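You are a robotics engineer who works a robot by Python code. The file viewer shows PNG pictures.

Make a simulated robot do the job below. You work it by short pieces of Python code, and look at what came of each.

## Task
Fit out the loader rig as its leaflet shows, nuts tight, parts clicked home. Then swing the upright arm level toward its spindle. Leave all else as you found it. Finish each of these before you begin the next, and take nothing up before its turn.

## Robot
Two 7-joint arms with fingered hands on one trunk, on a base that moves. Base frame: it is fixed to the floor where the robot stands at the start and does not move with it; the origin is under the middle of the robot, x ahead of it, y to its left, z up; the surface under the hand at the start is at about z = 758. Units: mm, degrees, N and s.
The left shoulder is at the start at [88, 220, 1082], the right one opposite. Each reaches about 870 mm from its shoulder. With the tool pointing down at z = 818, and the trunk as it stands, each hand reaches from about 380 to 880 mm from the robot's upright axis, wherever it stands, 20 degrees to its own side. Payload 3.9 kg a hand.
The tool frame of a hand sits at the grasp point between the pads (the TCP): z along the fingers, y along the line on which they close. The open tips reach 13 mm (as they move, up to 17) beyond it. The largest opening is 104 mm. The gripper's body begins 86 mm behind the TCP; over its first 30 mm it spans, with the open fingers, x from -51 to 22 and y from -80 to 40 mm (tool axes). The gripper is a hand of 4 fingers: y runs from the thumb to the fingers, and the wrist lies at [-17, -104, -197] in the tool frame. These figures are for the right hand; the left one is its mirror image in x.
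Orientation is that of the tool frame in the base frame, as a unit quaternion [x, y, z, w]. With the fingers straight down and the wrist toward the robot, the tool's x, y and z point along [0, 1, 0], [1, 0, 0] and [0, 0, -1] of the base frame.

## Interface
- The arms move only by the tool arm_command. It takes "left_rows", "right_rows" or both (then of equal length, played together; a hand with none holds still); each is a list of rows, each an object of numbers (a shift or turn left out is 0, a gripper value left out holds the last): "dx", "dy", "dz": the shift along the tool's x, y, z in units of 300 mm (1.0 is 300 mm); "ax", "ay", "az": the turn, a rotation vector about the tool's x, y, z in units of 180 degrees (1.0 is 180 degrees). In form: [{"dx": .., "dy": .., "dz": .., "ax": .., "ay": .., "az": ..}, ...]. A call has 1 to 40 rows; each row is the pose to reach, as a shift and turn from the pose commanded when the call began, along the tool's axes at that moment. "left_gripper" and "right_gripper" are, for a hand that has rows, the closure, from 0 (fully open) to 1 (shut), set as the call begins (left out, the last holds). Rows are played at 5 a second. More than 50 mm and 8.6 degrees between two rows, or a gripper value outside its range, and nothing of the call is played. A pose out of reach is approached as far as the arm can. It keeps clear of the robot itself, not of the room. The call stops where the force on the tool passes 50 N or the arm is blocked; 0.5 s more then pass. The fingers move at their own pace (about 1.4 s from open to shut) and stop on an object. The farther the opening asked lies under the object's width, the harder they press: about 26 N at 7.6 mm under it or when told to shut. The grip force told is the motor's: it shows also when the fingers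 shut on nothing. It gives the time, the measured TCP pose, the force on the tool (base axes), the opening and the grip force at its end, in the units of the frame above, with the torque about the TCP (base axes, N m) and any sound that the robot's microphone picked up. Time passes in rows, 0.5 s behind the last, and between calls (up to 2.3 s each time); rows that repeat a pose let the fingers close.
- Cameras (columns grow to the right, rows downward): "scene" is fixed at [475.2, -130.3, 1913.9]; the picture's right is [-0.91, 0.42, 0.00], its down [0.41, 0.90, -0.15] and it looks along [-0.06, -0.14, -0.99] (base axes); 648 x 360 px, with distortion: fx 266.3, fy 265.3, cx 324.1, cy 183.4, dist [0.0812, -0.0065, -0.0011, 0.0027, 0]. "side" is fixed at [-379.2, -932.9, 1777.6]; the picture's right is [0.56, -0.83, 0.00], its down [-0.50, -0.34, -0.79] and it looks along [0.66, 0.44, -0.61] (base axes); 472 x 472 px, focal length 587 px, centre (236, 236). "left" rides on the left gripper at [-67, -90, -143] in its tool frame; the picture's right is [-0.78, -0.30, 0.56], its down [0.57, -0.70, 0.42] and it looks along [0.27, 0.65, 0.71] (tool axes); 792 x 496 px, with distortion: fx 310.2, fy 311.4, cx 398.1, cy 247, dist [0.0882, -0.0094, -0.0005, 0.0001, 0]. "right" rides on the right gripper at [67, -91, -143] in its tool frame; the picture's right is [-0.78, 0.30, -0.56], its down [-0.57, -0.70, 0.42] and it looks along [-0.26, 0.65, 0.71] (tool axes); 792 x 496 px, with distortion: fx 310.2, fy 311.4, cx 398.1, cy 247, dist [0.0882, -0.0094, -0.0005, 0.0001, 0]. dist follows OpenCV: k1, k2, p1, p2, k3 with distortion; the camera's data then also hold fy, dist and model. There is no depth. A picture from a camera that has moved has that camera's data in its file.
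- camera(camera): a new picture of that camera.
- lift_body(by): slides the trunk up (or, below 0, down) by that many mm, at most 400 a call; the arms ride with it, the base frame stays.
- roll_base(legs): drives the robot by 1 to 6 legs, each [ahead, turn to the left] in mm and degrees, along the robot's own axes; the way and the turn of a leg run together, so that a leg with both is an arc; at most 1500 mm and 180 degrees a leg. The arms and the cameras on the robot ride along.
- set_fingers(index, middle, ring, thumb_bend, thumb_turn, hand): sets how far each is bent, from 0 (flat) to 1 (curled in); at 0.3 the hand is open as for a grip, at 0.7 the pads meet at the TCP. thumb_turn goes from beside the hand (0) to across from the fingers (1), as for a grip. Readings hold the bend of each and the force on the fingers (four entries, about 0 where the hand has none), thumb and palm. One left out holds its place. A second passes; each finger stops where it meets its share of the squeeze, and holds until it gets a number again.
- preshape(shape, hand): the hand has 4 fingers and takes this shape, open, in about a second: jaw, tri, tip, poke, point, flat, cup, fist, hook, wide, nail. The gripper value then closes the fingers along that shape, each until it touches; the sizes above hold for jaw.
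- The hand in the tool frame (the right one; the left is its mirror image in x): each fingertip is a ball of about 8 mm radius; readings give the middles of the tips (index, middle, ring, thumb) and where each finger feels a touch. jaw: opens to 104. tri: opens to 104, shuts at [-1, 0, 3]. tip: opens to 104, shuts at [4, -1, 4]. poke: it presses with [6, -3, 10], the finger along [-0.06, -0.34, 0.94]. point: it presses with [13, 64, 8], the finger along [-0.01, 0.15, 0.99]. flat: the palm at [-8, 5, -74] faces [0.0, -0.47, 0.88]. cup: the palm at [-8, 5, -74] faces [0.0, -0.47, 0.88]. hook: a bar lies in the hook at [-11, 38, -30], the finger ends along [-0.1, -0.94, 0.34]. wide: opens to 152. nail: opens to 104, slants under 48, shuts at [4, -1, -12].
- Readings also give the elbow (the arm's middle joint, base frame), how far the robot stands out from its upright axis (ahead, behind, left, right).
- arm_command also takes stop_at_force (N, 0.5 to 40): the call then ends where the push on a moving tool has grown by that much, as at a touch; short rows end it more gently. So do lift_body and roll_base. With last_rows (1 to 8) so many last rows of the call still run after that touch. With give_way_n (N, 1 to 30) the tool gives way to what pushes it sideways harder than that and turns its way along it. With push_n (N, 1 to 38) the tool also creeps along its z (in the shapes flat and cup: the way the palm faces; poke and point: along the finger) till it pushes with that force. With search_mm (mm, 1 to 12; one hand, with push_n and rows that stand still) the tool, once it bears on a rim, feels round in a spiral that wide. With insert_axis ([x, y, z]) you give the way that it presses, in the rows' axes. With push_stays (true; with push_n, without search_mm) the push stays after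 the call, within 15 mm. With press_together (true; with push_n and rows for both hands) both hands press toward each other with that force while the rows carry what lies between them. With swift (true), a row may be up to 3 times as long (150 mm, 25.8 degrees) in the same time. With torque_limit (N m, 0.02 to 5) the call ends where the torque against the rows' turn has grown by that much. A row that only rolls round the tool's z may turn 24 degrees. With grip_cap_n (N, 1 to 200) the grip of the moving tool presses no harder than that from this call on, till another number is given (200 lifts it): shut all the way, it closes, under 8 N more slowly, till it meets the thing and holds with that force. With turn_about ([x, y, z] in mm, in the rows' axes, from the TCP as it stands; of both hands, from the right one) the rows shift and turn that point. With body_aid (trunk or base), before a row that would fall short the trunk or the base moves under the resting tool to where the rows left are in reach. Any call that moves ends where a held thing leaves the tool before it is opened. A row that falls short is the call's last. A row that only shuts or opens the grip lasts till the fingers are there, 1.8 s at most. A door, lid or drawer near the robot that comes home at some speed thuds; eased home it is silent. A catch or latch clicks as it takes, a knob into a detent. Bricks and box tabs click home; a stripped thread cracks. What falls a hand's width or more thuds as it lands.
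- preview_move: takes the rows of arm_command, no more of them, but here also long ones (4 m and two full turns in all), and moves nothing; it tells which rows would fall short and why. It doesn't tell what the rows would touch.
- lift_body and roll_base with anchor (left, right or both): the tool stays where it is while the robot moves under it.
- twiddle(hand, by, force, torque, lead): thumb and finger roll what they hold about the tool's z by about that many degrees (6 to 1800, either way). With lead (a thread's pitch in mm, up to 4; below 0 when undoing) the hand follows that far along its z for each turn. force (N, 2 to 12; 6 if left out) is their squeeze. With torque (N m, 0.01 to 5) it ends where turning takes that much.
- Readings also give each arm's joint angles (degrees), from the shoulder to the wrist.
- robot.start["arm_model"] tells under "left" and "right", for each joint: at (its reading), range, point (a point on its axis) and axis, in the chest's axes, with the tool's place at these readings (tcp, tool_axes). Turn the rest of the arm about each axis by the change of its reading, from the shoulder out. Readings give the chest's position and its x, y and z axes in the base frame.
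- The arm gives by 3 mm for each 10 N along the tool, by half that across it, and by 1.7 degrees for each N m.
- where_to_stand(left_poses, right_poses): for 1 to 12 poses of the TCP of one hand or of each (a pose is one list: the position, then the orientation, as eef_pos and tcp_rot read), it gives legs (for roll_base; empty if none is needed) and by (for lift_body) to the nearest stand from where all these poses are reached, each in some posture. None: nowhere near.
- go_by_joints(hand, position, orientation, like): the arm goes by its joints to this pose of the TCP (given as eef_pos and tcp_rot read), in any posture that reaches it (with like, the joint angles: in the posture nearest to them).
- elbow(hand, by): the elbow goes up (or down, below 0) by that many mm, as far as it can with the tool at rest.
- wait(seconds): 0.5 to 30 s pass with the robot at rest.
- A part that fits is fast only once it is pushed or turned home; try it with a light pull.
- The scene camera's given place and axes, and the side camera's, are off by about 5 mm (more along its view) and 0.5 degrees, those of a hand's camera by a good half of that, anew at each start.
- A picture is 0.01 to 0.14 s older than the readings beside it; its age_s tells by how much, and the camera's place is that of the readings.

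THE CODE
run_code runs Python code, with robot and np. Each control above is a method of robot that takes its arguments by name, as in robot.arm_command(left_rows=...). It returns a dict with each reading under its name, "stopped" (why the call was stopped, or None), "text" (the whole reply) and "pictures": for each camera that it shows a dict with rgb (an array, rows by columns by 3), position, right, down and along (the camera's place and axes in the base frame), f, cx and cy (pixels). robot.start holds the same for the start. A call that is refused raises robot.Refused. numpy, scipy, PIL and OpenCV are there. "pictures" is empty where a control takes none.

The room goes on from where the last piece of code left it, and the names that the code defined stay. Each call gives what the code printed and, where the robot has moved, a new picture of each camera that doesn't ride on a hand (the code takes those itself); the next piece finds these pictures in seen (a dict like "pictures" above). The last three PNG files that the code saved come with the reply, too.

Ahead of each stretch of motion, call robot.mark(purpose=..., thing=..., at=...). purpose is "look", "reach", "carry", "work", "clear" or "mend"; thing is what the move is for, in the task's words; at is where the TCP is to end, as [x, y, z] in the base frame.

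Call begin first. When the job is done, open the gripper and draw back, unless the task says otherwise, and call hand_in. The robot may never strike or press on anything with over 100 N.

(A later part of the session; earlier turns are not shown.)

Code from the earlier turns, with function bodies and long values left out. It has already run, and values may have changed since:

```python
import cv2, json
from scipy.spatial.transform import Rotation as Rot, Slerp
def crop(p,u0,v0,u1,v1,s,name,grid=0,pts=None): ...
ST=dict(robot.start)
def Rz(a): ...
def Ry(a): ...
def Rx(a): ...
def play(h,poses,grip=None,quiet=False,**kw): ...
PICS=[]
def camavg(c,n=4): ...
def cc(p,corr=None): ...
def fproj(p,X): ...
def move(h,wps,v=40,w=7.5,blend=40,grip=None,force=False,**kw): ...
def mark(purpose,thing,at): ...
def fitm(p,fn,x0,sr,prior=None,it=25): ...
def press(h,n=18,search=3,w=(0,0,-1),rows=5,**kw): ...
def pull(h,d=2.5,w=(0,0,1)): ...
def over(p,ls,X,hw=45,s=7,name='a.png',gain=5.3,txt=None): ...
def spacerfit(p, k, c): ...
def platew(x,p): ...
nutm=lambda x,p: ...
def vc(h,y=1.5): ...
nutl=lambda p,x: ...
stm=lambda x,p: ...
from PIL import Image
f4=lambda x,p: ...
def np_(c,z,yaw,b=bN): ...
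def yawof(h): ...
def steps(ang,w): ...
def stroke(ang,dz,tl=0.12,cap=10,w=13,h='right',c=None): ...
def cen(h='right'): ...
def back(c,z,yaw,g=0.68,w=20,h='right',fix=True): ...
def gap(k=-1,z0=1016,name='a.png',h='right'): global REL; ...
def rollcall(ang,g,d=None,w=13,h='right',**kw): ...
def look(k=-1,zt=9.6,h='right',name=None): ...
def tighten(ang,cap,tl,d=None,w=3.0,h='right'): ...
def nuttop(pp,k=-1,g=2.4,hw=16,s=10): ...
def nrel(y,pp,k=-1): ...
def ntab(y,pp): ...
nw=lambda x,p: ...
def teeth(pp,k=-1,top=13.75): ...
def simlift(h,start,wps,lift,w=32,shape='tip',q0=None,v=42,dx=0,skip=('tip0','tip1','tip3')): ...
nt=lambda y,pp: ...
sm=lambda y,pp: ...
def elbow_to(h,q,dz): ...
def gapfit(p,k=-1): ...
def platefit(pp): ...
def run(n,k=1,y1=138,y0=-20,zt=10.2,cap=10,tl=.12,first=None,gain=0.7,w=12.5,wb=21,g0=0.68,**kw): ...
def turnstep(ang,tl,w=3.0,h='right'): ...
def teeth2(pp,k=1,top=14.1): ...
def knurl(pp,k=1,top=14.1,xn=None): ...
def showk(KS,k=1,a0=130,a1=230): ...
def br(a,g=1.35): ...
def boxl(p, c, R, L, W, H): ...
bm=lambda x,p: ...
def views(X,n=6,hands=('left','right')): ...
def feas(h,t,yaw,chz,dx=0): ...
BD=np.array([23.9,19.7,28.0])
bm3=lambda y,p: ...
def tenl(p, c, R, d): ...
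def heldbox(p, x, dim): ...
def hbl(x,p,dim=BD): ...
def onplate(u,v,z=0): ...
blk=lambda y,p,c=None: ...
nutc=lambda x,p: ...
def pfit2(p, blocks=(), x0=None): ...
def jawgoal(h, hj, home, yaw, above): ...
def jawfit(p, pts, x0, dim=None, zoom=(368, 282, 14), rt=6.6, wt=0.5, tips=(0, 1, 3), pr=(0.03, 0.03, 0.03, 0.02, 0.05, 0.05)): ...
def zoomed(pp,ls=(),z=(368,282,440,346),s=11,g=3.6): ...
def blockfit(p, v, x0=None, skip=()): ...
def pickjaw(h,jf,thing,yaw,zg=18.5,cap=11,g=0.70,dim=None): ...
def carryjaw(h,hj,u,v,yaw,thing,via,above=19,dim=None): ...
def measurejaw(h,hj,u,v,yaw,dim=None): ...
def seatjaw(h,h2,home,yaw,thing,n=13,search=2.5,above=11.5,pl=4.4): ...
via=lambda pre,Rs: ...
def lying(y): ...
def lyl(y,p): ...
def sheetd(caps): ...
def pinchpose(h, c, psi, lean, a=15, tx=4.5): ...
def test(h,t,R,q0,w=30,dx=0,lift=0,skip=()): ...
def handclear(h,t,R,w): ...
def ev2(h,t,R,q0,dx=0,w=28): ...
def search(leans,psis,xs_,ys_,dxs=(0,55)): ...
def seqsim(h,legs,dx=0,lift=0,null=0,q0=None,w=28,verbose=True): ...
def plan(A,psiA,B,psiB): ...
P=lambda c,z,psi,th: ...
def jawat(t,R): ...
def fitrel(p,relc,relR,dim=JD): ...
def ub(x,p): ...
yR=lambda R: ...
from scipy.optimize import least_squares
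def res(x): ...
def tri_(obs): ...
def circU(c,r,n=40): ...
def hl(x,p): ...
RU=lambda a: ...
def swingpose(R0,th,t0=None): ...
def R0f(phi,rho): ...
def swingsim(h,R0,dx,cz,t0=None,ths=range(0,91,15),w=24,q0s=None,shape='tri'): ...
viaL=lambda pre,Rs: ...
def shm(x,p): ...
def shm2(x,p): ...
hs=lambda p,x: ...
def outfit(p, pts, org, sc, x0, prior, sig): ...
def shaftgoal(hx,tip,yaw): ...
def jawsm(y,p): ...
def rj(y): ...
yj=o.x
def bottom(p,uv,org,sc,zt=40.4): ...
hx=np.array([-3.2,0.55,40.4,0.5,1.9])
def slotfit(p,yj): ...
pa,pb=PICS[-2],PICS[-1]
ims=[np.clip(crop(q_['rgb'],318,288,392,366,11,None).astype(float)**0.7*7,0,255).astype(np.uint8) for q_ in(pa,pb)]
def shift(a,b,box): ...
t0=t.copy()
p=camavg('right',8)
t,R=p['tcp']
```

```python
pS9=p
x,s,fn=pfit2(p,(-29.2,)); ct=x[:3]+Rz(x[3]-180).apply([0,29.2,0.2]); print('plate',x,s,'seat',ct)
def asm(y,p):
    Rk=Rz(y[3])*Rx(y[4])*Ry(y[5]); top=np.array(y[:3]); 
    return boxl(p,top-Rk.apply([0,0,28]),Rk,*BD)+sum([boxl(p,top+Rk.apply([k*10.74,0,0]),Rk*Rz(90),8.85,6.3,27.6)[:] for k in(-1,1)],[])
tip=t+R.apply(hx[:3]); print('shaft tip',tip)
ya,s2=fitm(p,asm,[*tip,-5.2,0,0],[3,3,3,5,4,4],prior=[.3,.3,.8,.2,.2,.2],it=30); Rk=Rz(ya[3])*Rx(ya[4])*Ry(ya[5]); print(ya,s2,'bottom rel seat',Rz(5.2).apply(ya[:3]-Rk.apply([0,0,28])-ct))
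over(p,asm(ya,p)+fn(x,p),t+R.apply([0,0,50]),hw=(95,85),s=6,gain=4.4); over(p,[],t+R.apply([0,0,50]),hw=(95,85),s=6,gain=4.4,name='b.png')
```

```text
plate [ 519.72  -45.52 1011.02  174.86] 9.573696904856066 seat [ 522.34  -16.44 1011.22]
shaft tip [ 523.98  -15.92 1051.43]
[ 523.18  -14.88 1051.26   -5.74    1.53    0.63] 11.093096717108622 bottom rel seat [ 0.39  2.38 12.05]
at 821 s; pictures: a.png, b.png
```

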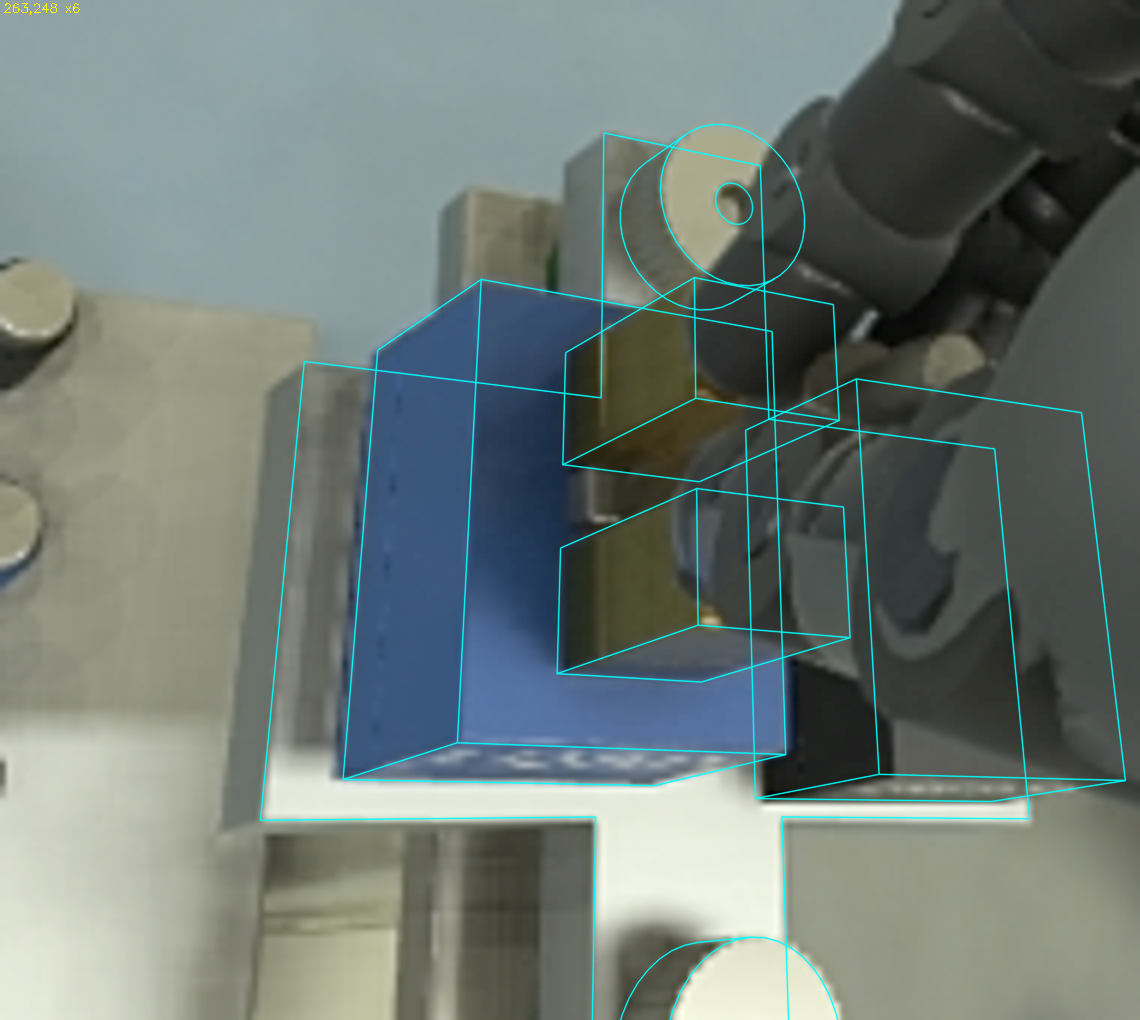

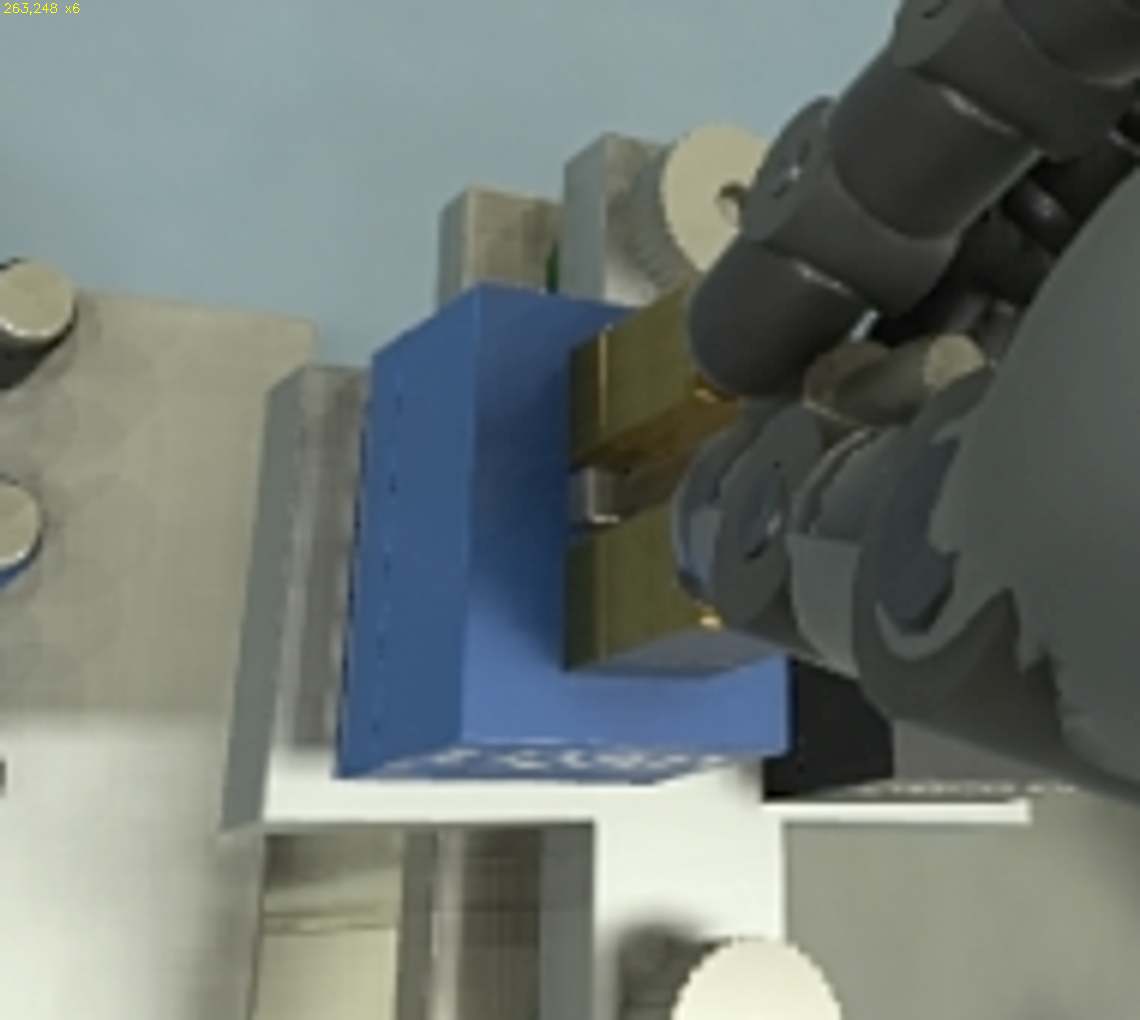

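```python
d=Rz(-5.2).apply([-0.9,-0.3,0]); t0=t.copy()
mark('mend','blue block',t+d-[0,0,10])
r=play('right',[(t+d+[0,0,-z],R) for z in(0.7,2,4,6,7.5)],stop_at_force=3.5); print(ST['right_finger forces'],ST['right_moment'])
def asmfit(p):
    t,R=p['tcp']; x,s,fn=pfit2(p,(-29.2,)); ct=x[:3]+Rz(x[3]-180).apply([0,29.2,0.2]); tip=t+R.apply(hx[:3])
    ya,s2=fitm(p,asm,[*(tip-[0,0,1.5]),-5.2,0,0],[3,3,3,5,4,4],prior=[.3,.3,1.5,.2,.2,.2],it=30); Rk=Rz(ya[3])*Rx(ya[4])*Ry(ya[5]); print('plate',x,'asm',ya,round(s2,1),'bottom rel seat',Rz(5.2).apply(ya[:3]-Rk.apply([0,0,28])-ct))
    over(p,asm(ya,p)+fn(x,p),t+R.apply([0,0,50]),hw=(95,85),s=6,gain=4.4)
p=camavg('right',8); t,R=p['tcp']; print(t-t0); asmfit(p)
```

```text
right pos [ 523.23  -12.51 1086.18] z [-0.024, 0.017, -1.0] yaw -30.1 F [-0.9, -0.5, -2.2] w 3.1 gf 12.2 t 822.5
[6.5, 7.2, 0.1, 0.0, 9.6, 0.0] [-0.01, -0.03, -0.01]
[-2.76  0.96 -5.65]
plate [ 517.29  -44.59 1012.66  174.65] asm [ 520.38  -14.88 1044.35   -5.44    0.72    1.2 ] 11.0 bottom rel seat [-0.27  1.03  3.5 ]
at 822 s; pictures: scene, side, a.png
```

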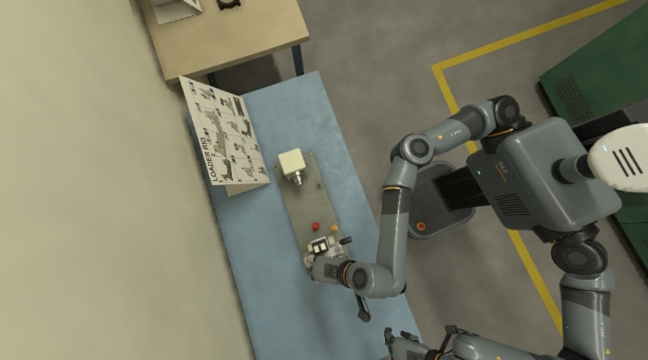

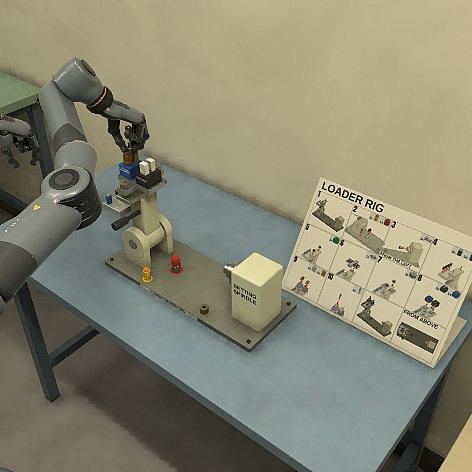

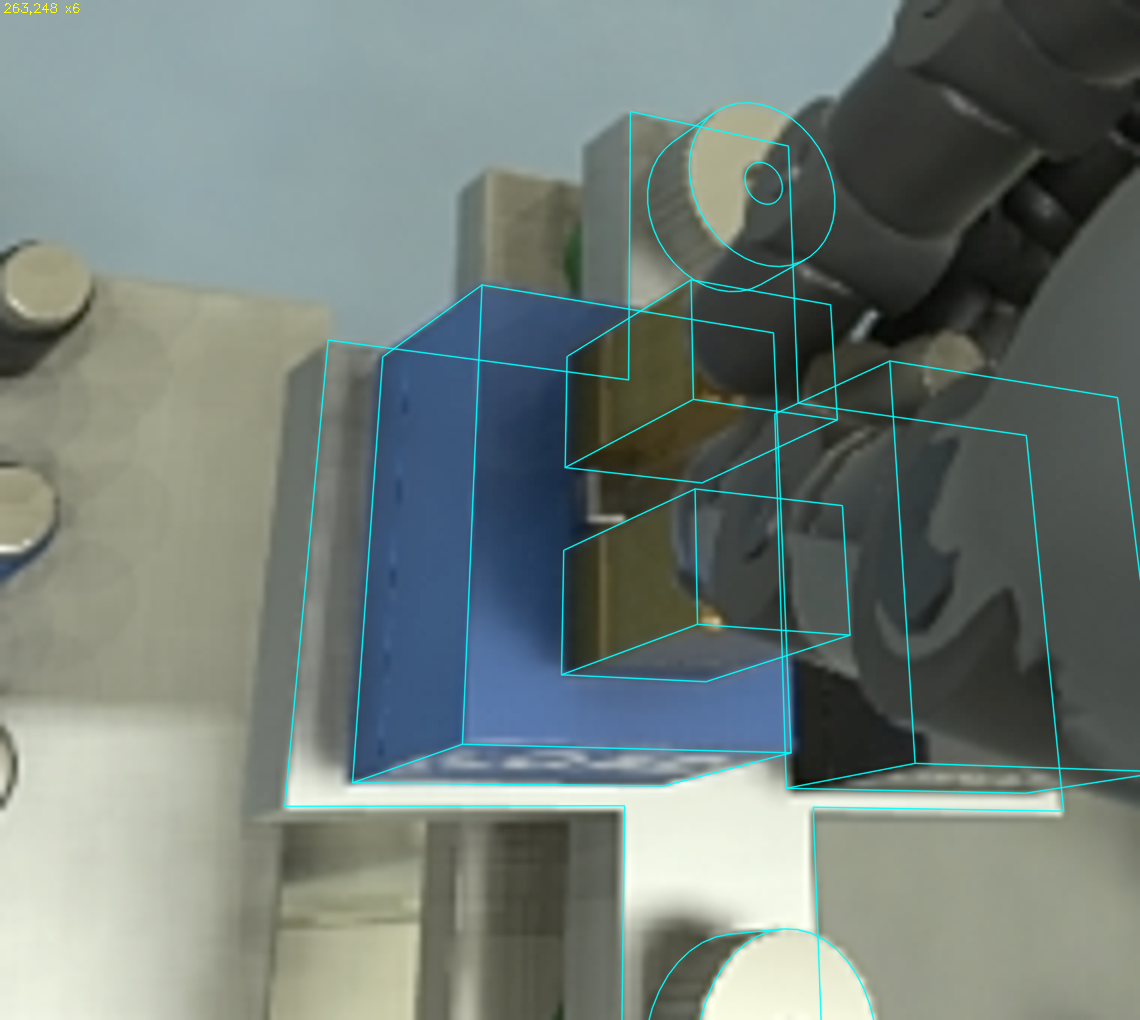

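```python
mark('mend','blue block',t-[0,0,4]); t0=t.copy()
r=press('right',16,0,rows=7); print(ST['right_touch'],ST['right_moment'])
p=camavg('right',8); t,R=p['tcp']; print(t-t0); asmfit(p)
```

```text
right pos [ 522.33  -13.39 1082.19] z [-0.004, 0.02, -1.0] yaw -30.1 F [0.5, 0.5, 15.8] w 4.1 gf 12.6 t 824.0
  moved [-0.9  -0.87 -3.99] ff [15.1, 9.1, 0.0, 0.0, 13.2, 0.1] meanF [0.51, 0.55, 10.24]
[[4.7, 6.4, 8.6], [-7.9, 5.7, 3.2], None, [-2.3, -6.0, 1.8]] [-0.04, -0.07, 0.02]
[-0.9  -0.87 -3.99]
plate [ 517.54  -45.86 1011.7   174.73] asm [ 520.1   -16.81 1040.32   -6.06    0.04    0.4 ] 10.7 bottom rel seat [-0.32 -0.02  0.42]
at 824 s; pictures: scene, side, a.png
```

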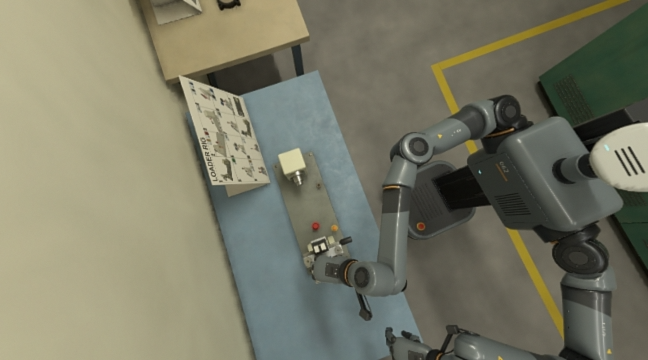

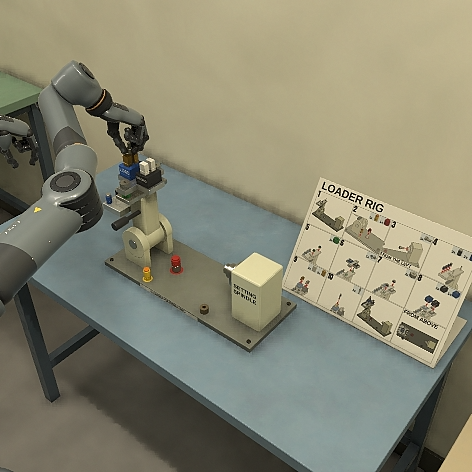

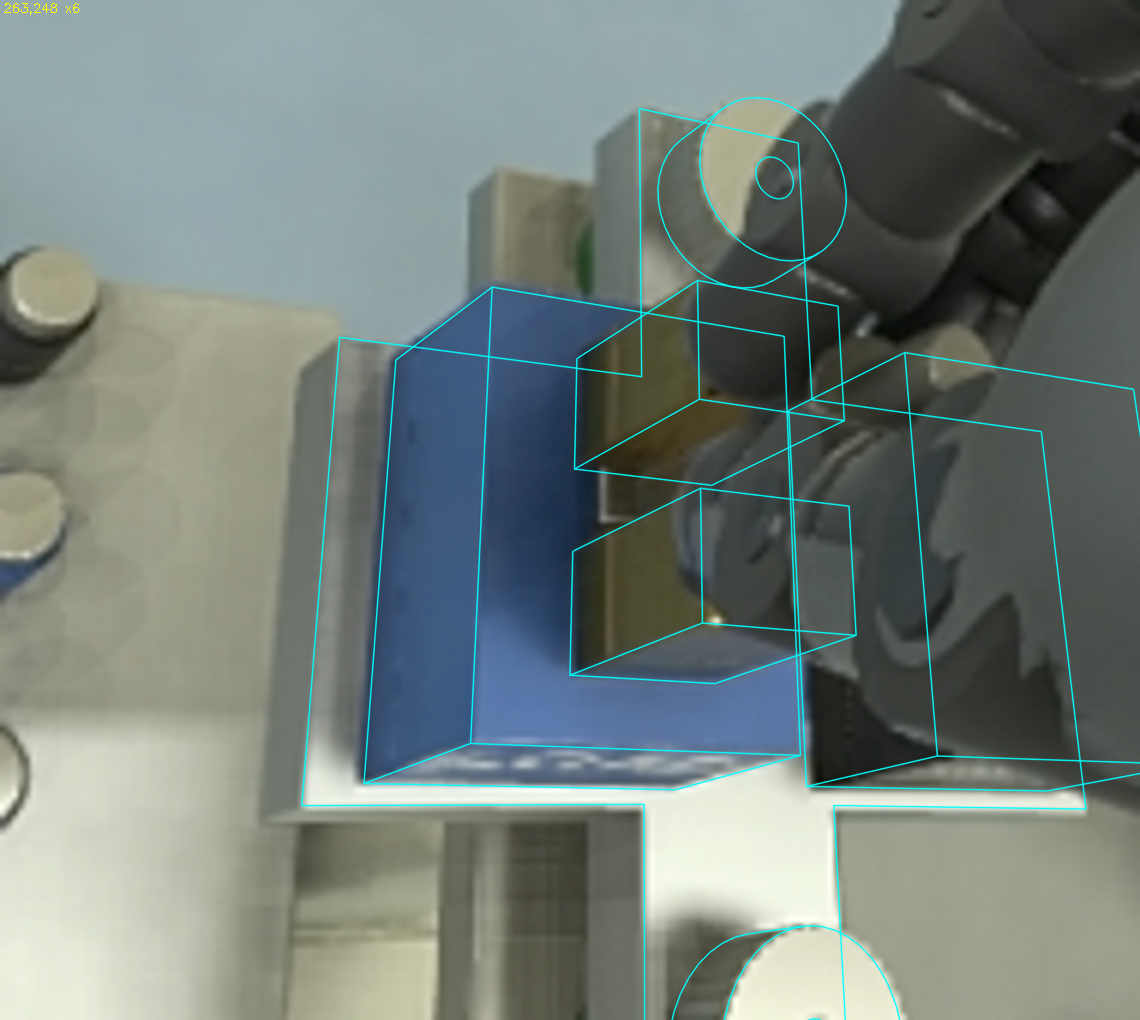

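```python
t0=t.copy(); F=pull('right',4.0); print(ST['right_touch'],ST['right_finger forces'],ST['right_moment'])
p=camavg('right',8); t,R=p['tcp']; print(t-t0); asmfit(p)
```

```text
right pos [ 523.59  -11.75 1081.77] z [-0.008, 0.019, -1.0] yaw -30.1 F [0.9, 0.9, 8.8] w 4.1 gf 11.7 t 824.9
  pull: moved -0.4 of 4.0, force -10.4 [-0.05  0.57 10.36]
[[4.2, 4.6, 6.4], [-8.1, 6.2, 2.8], None, [-1.7, -5.4, 1.9]] [10.8, 9.2, 0.0, 0.0, 12.8, 0.0] [-0.06, -0.03, -0.03]
[ 1.25  1.63 -0.42]
plate [ 518.8   -43.84 1011.64  174.72] asm [ 521.57  -15.09 1039.84   -5.61    0.07    0.45] 10.9 bottom rel seat [-0.11 -0.28  0.  ]
at 825 s; pictures: scene, side, a.png
```

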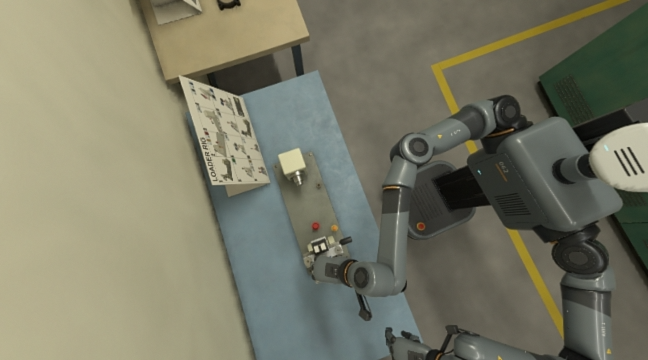

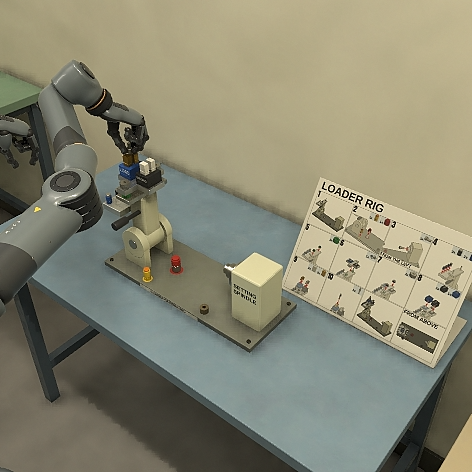

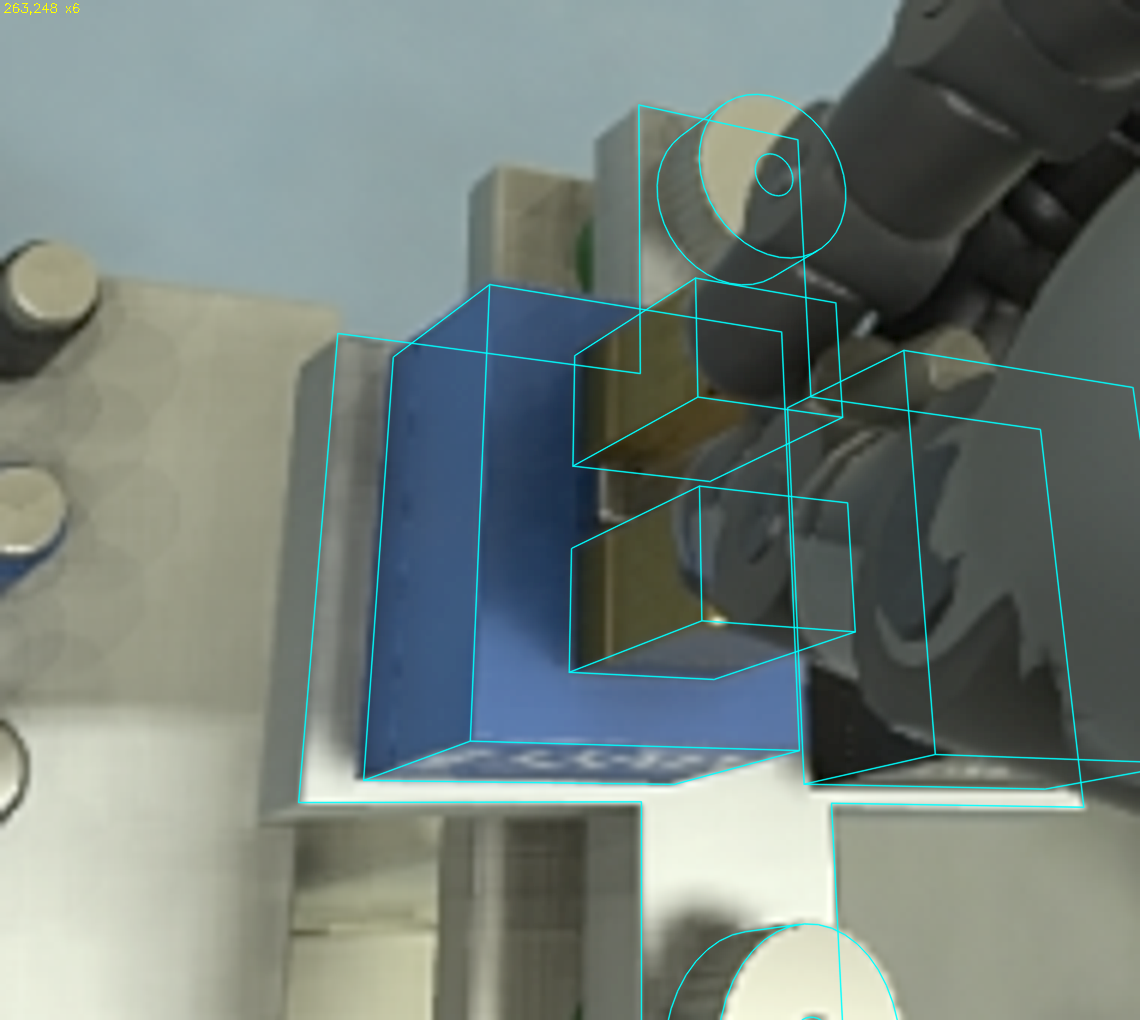

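```python
F=pull('right',8.5); print(ST['right_touch'],ST['right_finger forces'],ST['right_moment'])
p=camavg('right',8); t,R=p['tcp']; print(t-t0); asmfit(p)
```

```text
right pos [ 523.2   -12.34 1082.35] z [-0.02, 0.016, -1.0] yaw -30.2 F [-0.7, 1.1, -1.1] w 4.0 gf 11.7 t 825.8
  pull: moved 0.6 of 8.5, force 0.4 [-0.82  0.29 -0.44]
[[1.5, 3.8, 3.7], [-8.7, 6.1, 4.7], None, [-1.7, -6.2, 2.0]] [6.0, 8.4, 0.0, 0.0, 10.9, 0.0] [-0.02, -0.01, -0.01]
[0.87 1.05 0.16]
plate [ 517.85  -43.93 1011.16  174.78] asm [ 520.79  -15.15 1040.44   -5.6     0.99    1.46] 11.0 bottom rel seat [-0.4   0.22  1.1 ]
at 826 s; pictures: scene, side, a.png
```

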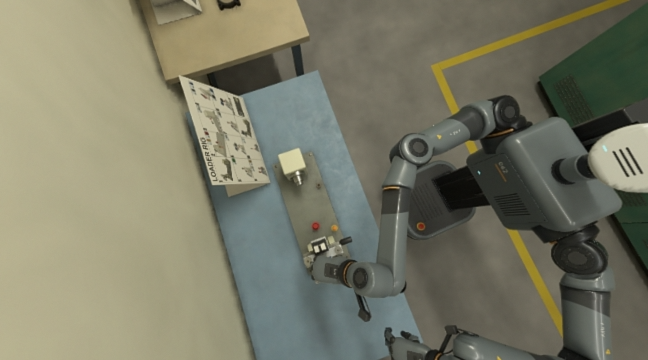

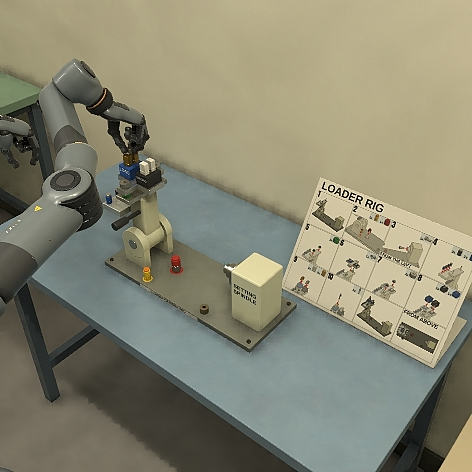

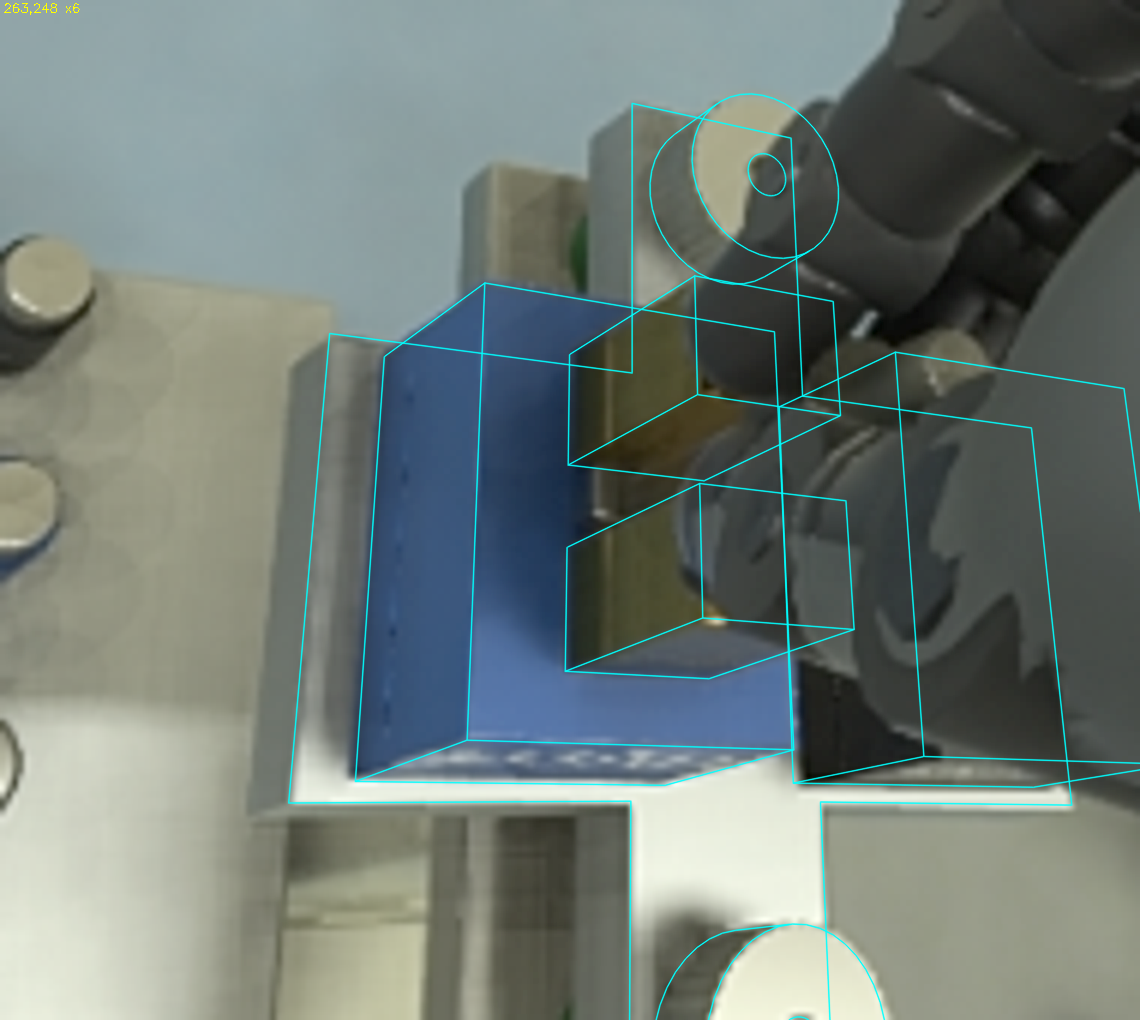

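```python
t0=t.copy(); F=pull('right',5); print(ST['right_touch'],ST['right_finger forces'],ST['right_moment'])
p=camavg('right',8); t,R=p['tcp']; print(t-t0); asmfit(p)
```

```text
right pos [ 523.84  -10.91 1086.36] z [-0.02, 0.018, -1.0] yaw -30.1 F [-0.1, 0.7, -1.8] w 3.9 gf 12.3 t 826.7
  pull: moved 4.0 of 5.0, force 3.4 [ 0.19  0.03 -3.44]
[[2.5, 4.7, 3.7], [-8.1, 6.9, 4.2], None, [-2.3, -5.0, 1.8]] [5.7, 8.6, 0.1, 0.0, 10.2, 0.0] [-0.01, -0.02, 0.02]
[0.63 1.42 4.01]
plate [ 517.48  -42.56 1010.7   174.6 ] asm [ 520.96  -13.51 1044.48   -4.29    1.85    2.07] 10.9 bottom rel seat [-0.29  0.93  5.6 ]
at 827 s; pictures: scene, side, a.png
```

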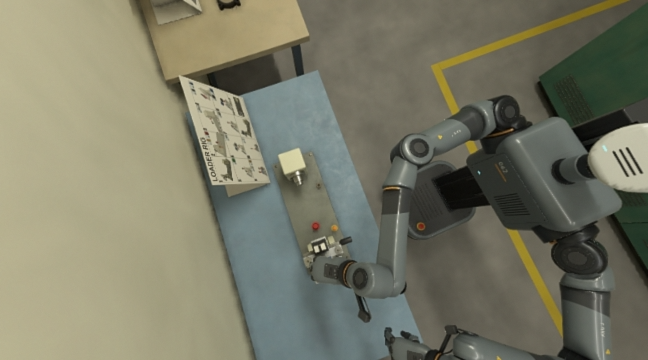

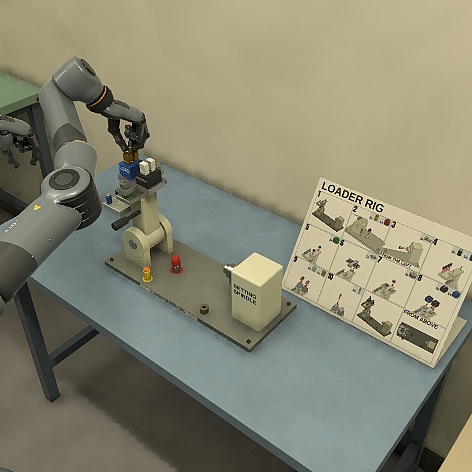

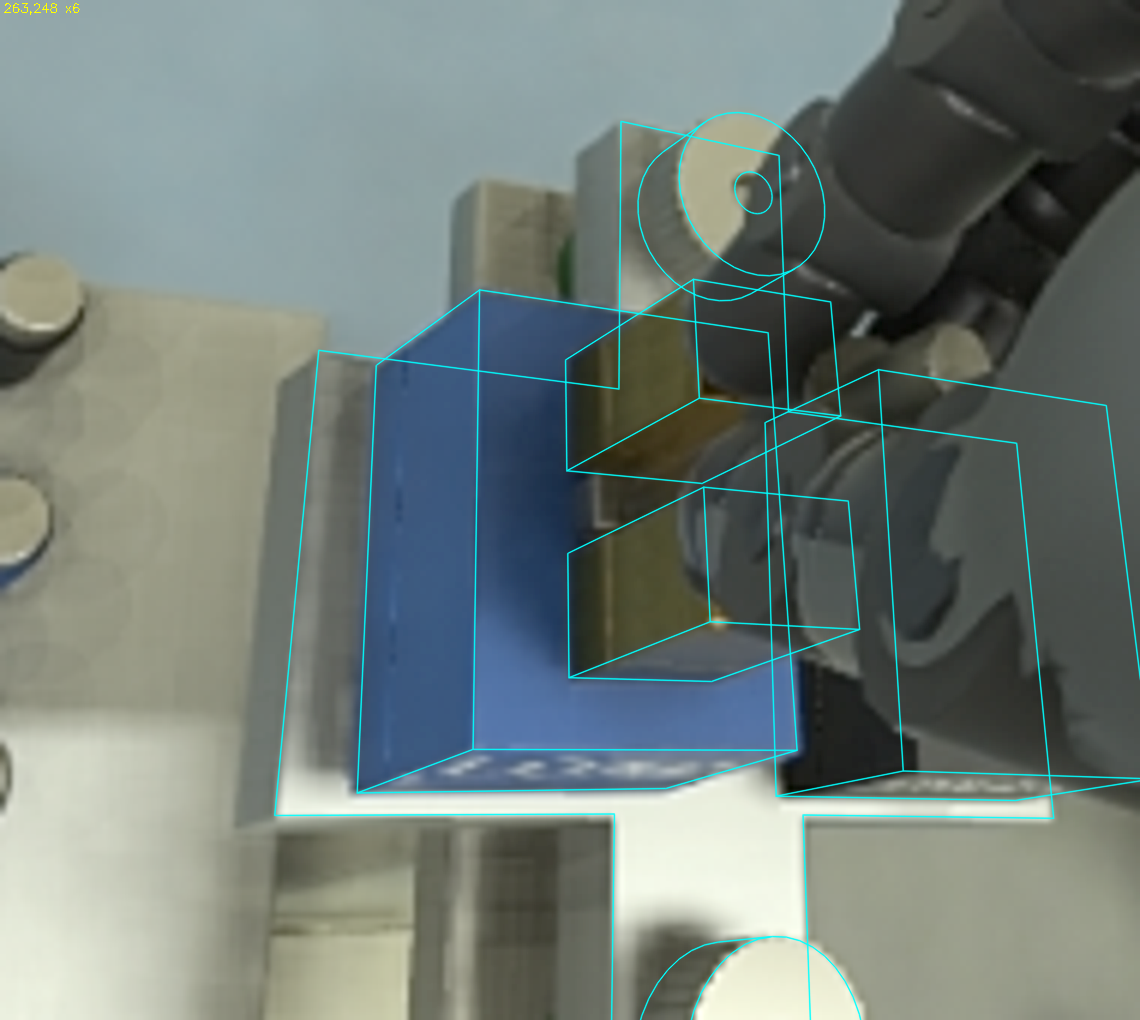

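```python
t0=t.copy(); bc=t+R.apply(hx[:3])-[0,0,29]
Rc_=Rz(-5.2)*(Rx(1.1)*Ry(1.3)).inv()*Rz(5.2)
ps=[]
for z,k in[(4,0),(9,.3),(15,.7),(20,1)]:
    Rk=Rot.from_rotvec(Rc_.as_rotvec()*k); ps.append((bc+[0,0,z]+Rk.apply(t-bc),Rk*R))
mark('mend','blue block',ps[-1][0])
r=play('right',ps); print(ST['right_touch'],ST['right_finger forces'])
hx=np.array([-3.2,0.55,39.8,0.5,1.9])
p=camavg('right',8); t,R=p['tcp']; print(t-t0); asmfit(p); over(p,[],t+R.apply([0,0,60]),hw=(95,85),s=6,gain=4.4,name='b.png')
```

```text
right pos [ 522.92  -11.01 1107.68] z [0.002, -0.005, -1.0] yaw -30.1 F [-0.3, 0.0, -3.0] w 3.4 gf 11.9 t 827.9
[[2.1, 5.0, 3.8], [-8.0, 5.9, 4.3], None, [-2.0, -4.8, 2.9]] [6.0, 8.6, 0.1, 0.1, 10.4, 0.1]
[-0.92 -0.09 21.32]
plate [ 517.78  -44.19 1012.14  174.86] asm [ 520.3   -12.77 1066.49   -4.18    3.19    2.14] 10.9 bottom rel seat [-1.38  3.87 26.22]
at 828 s; pictures: scene, side, a.png, b.png
```

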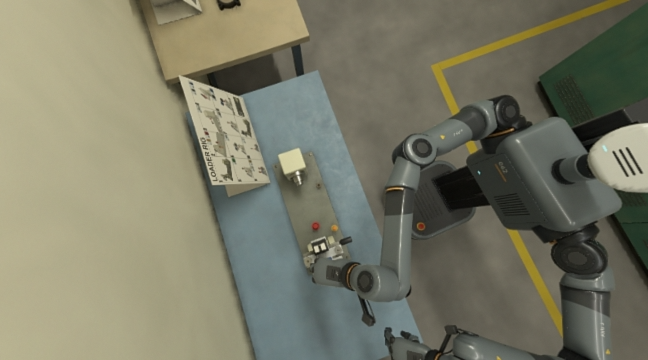

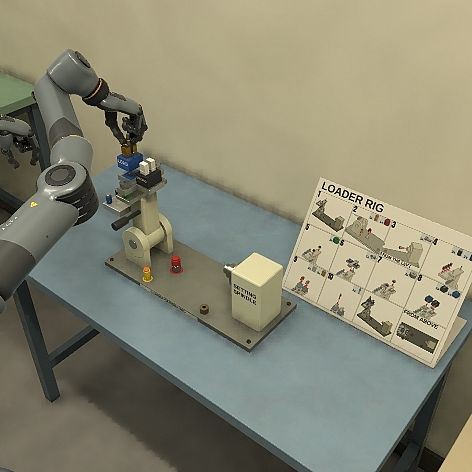

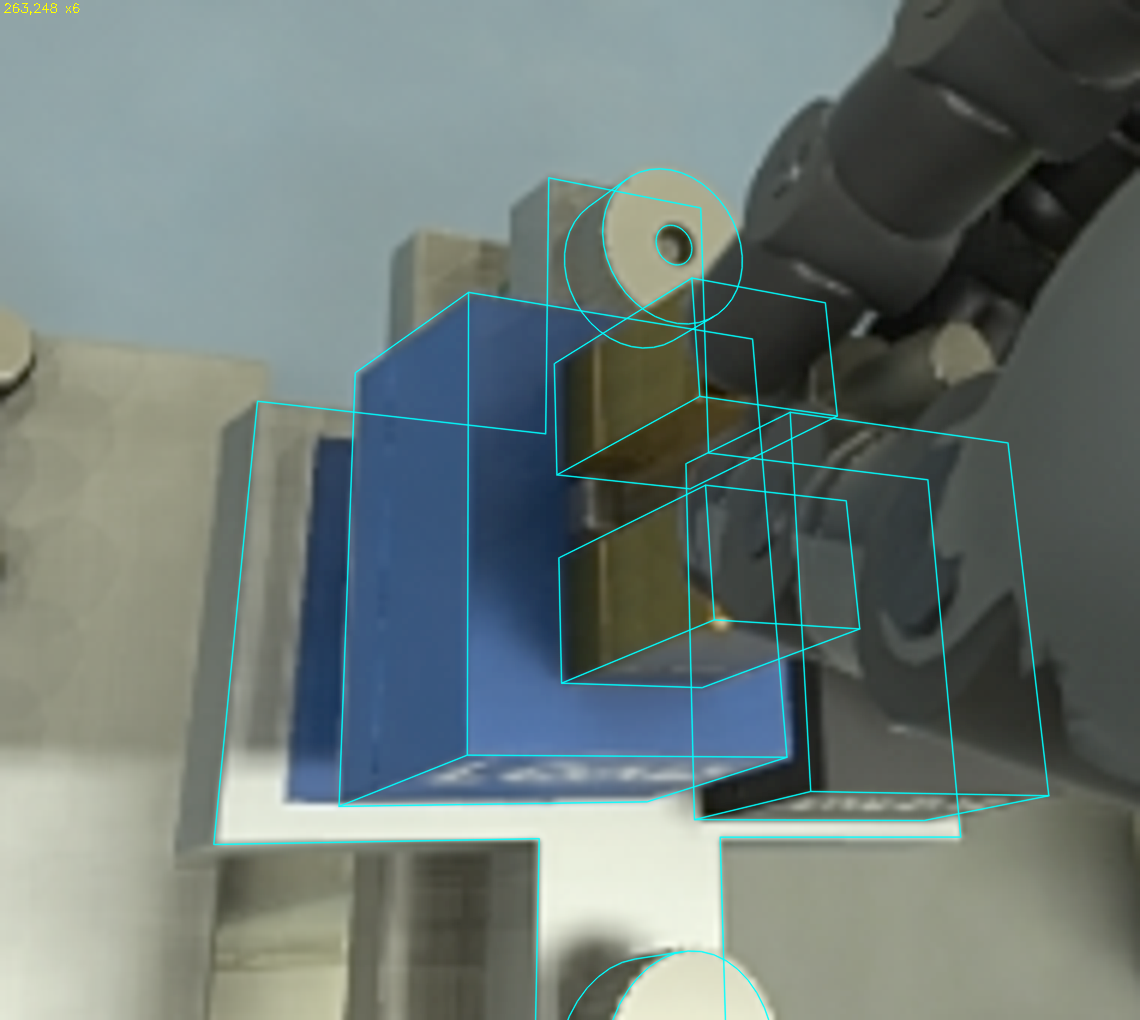

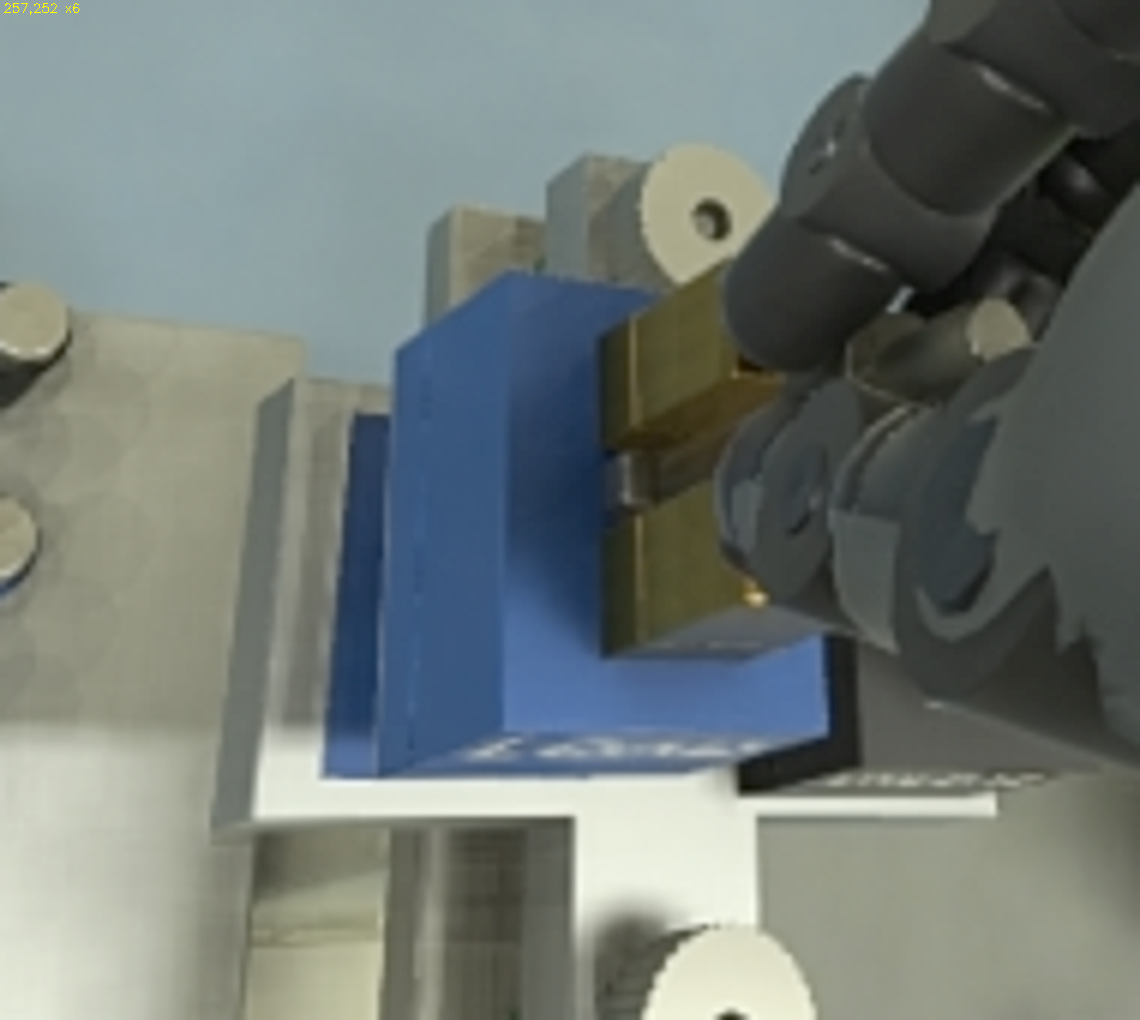

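```python
def asmcorn(p,pts,org,sc,y0):
    t,R=p['tcp']; q=cc(p)
    def r(y):
        Rk=Rz(y[3])*Rx(y[4])*Ry(y[5]); out=[]
        for X,uv in pts: out+=list((fproj(q,y[:3]+Rk.apply(X))[0]-(np.array(org)+np.array(uv)/sc-.5))/.5)
        g=R.inv().apply(y[:3]+Rk.apply([0,0,37.5])-t)
        return np.r_[out,(g-[-2.6,-0.2,2.6])/[1,1,1]]
    o=least_squares(r,y0); y=o.x; print(y,np.round(o.fun,1)); return y
L_,W_=BD[0],BD[1]; print(BD)
pts=[((L_,W_,0),(510,270)),((-L_,W_,0),(503,731)),((-L_,-W_,0),(829,735)),((L_,W_,-28),(396,350)),((-L_,W_,-28),(379,777)),
     ((17,8.85,0),(601,338)),((4.5,8.85,0),(604,450)),((-4.5,8.85,0),(603,533)),((-17,8.85,0),(603,657)),((-17,8.85,27.6),(757,598)),((4.5,8.85,27.6),(740,372))]
ya=asmcorn(p,pts,(257,252),6,[520.3,-12.8,1066.5,-4.2,3,2])
x,s,fn=pfit2(p,(-29.2,)); seatc=x[:3]+Rz(x[3]-180).apply([0,29.2,0.2]); Rk=Rz(ya[3])*Rx(ya[4])*Ry(ya[5]); bc=ya[:3]-Rk.apply([0,0,28]); print(x,'rel seat',Rz(5.2).apply(bc-seatc))
over(p,asm(ya,p)+fn(x,p),t+R.apply([0,0,60]),hw=(95,85),s=6,gain=4.4)
```

```text
[23.9 19.7 28. ]
[ 520.04  -12.89 1067.7    -4.59    2.71    1.86] [ 0.6 -1.2  1.3  0.   0.1  0.2  1.1 -1.3  0.4  1.3 -1.2  0.2 -1.5 -0.2 -0.8  0.4 -0.2  0.7 -0.8 -0.4  0.5 -0.1 -1.5  0.5 -0. ]
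[ 517.78  -44.19 1012.14  174.86] rel seat [-1.48  3.49 27.41]
at 828 s; pictures: a.png
```

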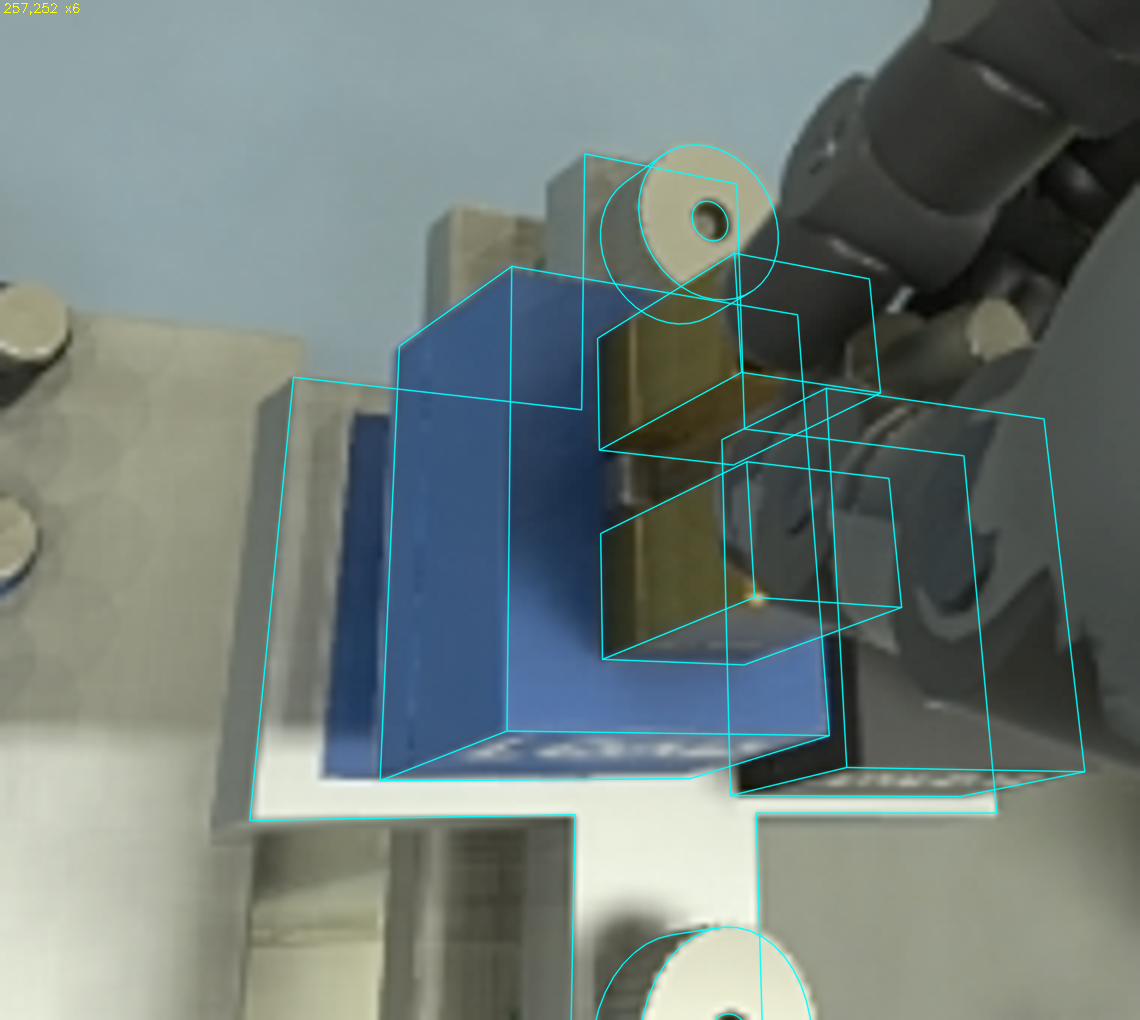

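```python
rel=np.array([-0.9,2.4,25.5]); bc=seatc+Rz(-5.2).apply(rel)
Rcor=Rz(-5.2)*(Rz(-4.5)*Rx(2.8)*Ry(1.9)).inv()
goal=seatc+[0,0,10.5]; t1=goal+Rcor.apply(t-bc); R1=Rcor*R; print(t1-t)
r=move('right',[(t1,R1)],v=7,w=2); print(ST['right_finger forces'])
def asmfit(p,zrel=None):
    t,R=p['tcp']; x,s,fn=pfit2(p,(-29.2,)); ct=x[:3]+Rz(x[3]-180).apply([0,29.2,0.2]); tip=t+R.apply([-2.6,1,41.6])
    ya,s2=fitm(p,asm,[*tip,-5.2,0,0],[4,4,2,5,4,4],prior=[.2,.2,2,.2,.2,.2],it=30); Rk=Rz(ya[3])*Rx(ya[4])*Ry(ya[5]); rel=Rz(5.2).apply(ya[:3]-Rk.apply([0,0,28])-ct); print('plate',x,'asm',ya,round(s2,1),'bottom rel seat',rel)
    over(p,asm(ya,p)+fn(x,p),t+R.apply([0,0,50]),hw=(95,85),s=6,gain=4.4); return rel,ya
p=camavg('right',8); t,R=p['tcp']; rel,ya=asmfit(p)
```

```text
[ -1.29   1.09 -15.11]
right pos [ 521.44   -9.92 1092.2 ] z [0.028, -0.054, -0.998] yaw -30.6 F [0.7, -0.2, -2.6] w 3.6 gf 11.7 t 829.3
  q [100.0, 24.0, -73.0, 61.0, 59.0, -96.0, 84.0]
[6.0, 8.5, 0.1, 0.1, 10.4, 0.0]
plate [ 518.12  -44.09 1011.89  174.74] asm [ 519.75  -13.49 1050.92   -4.94    1.01    0.68] 11.0 bottom rel seat [-1.52  1.91 10.84]
at 830 s; pictures: scene, side, a.png
```

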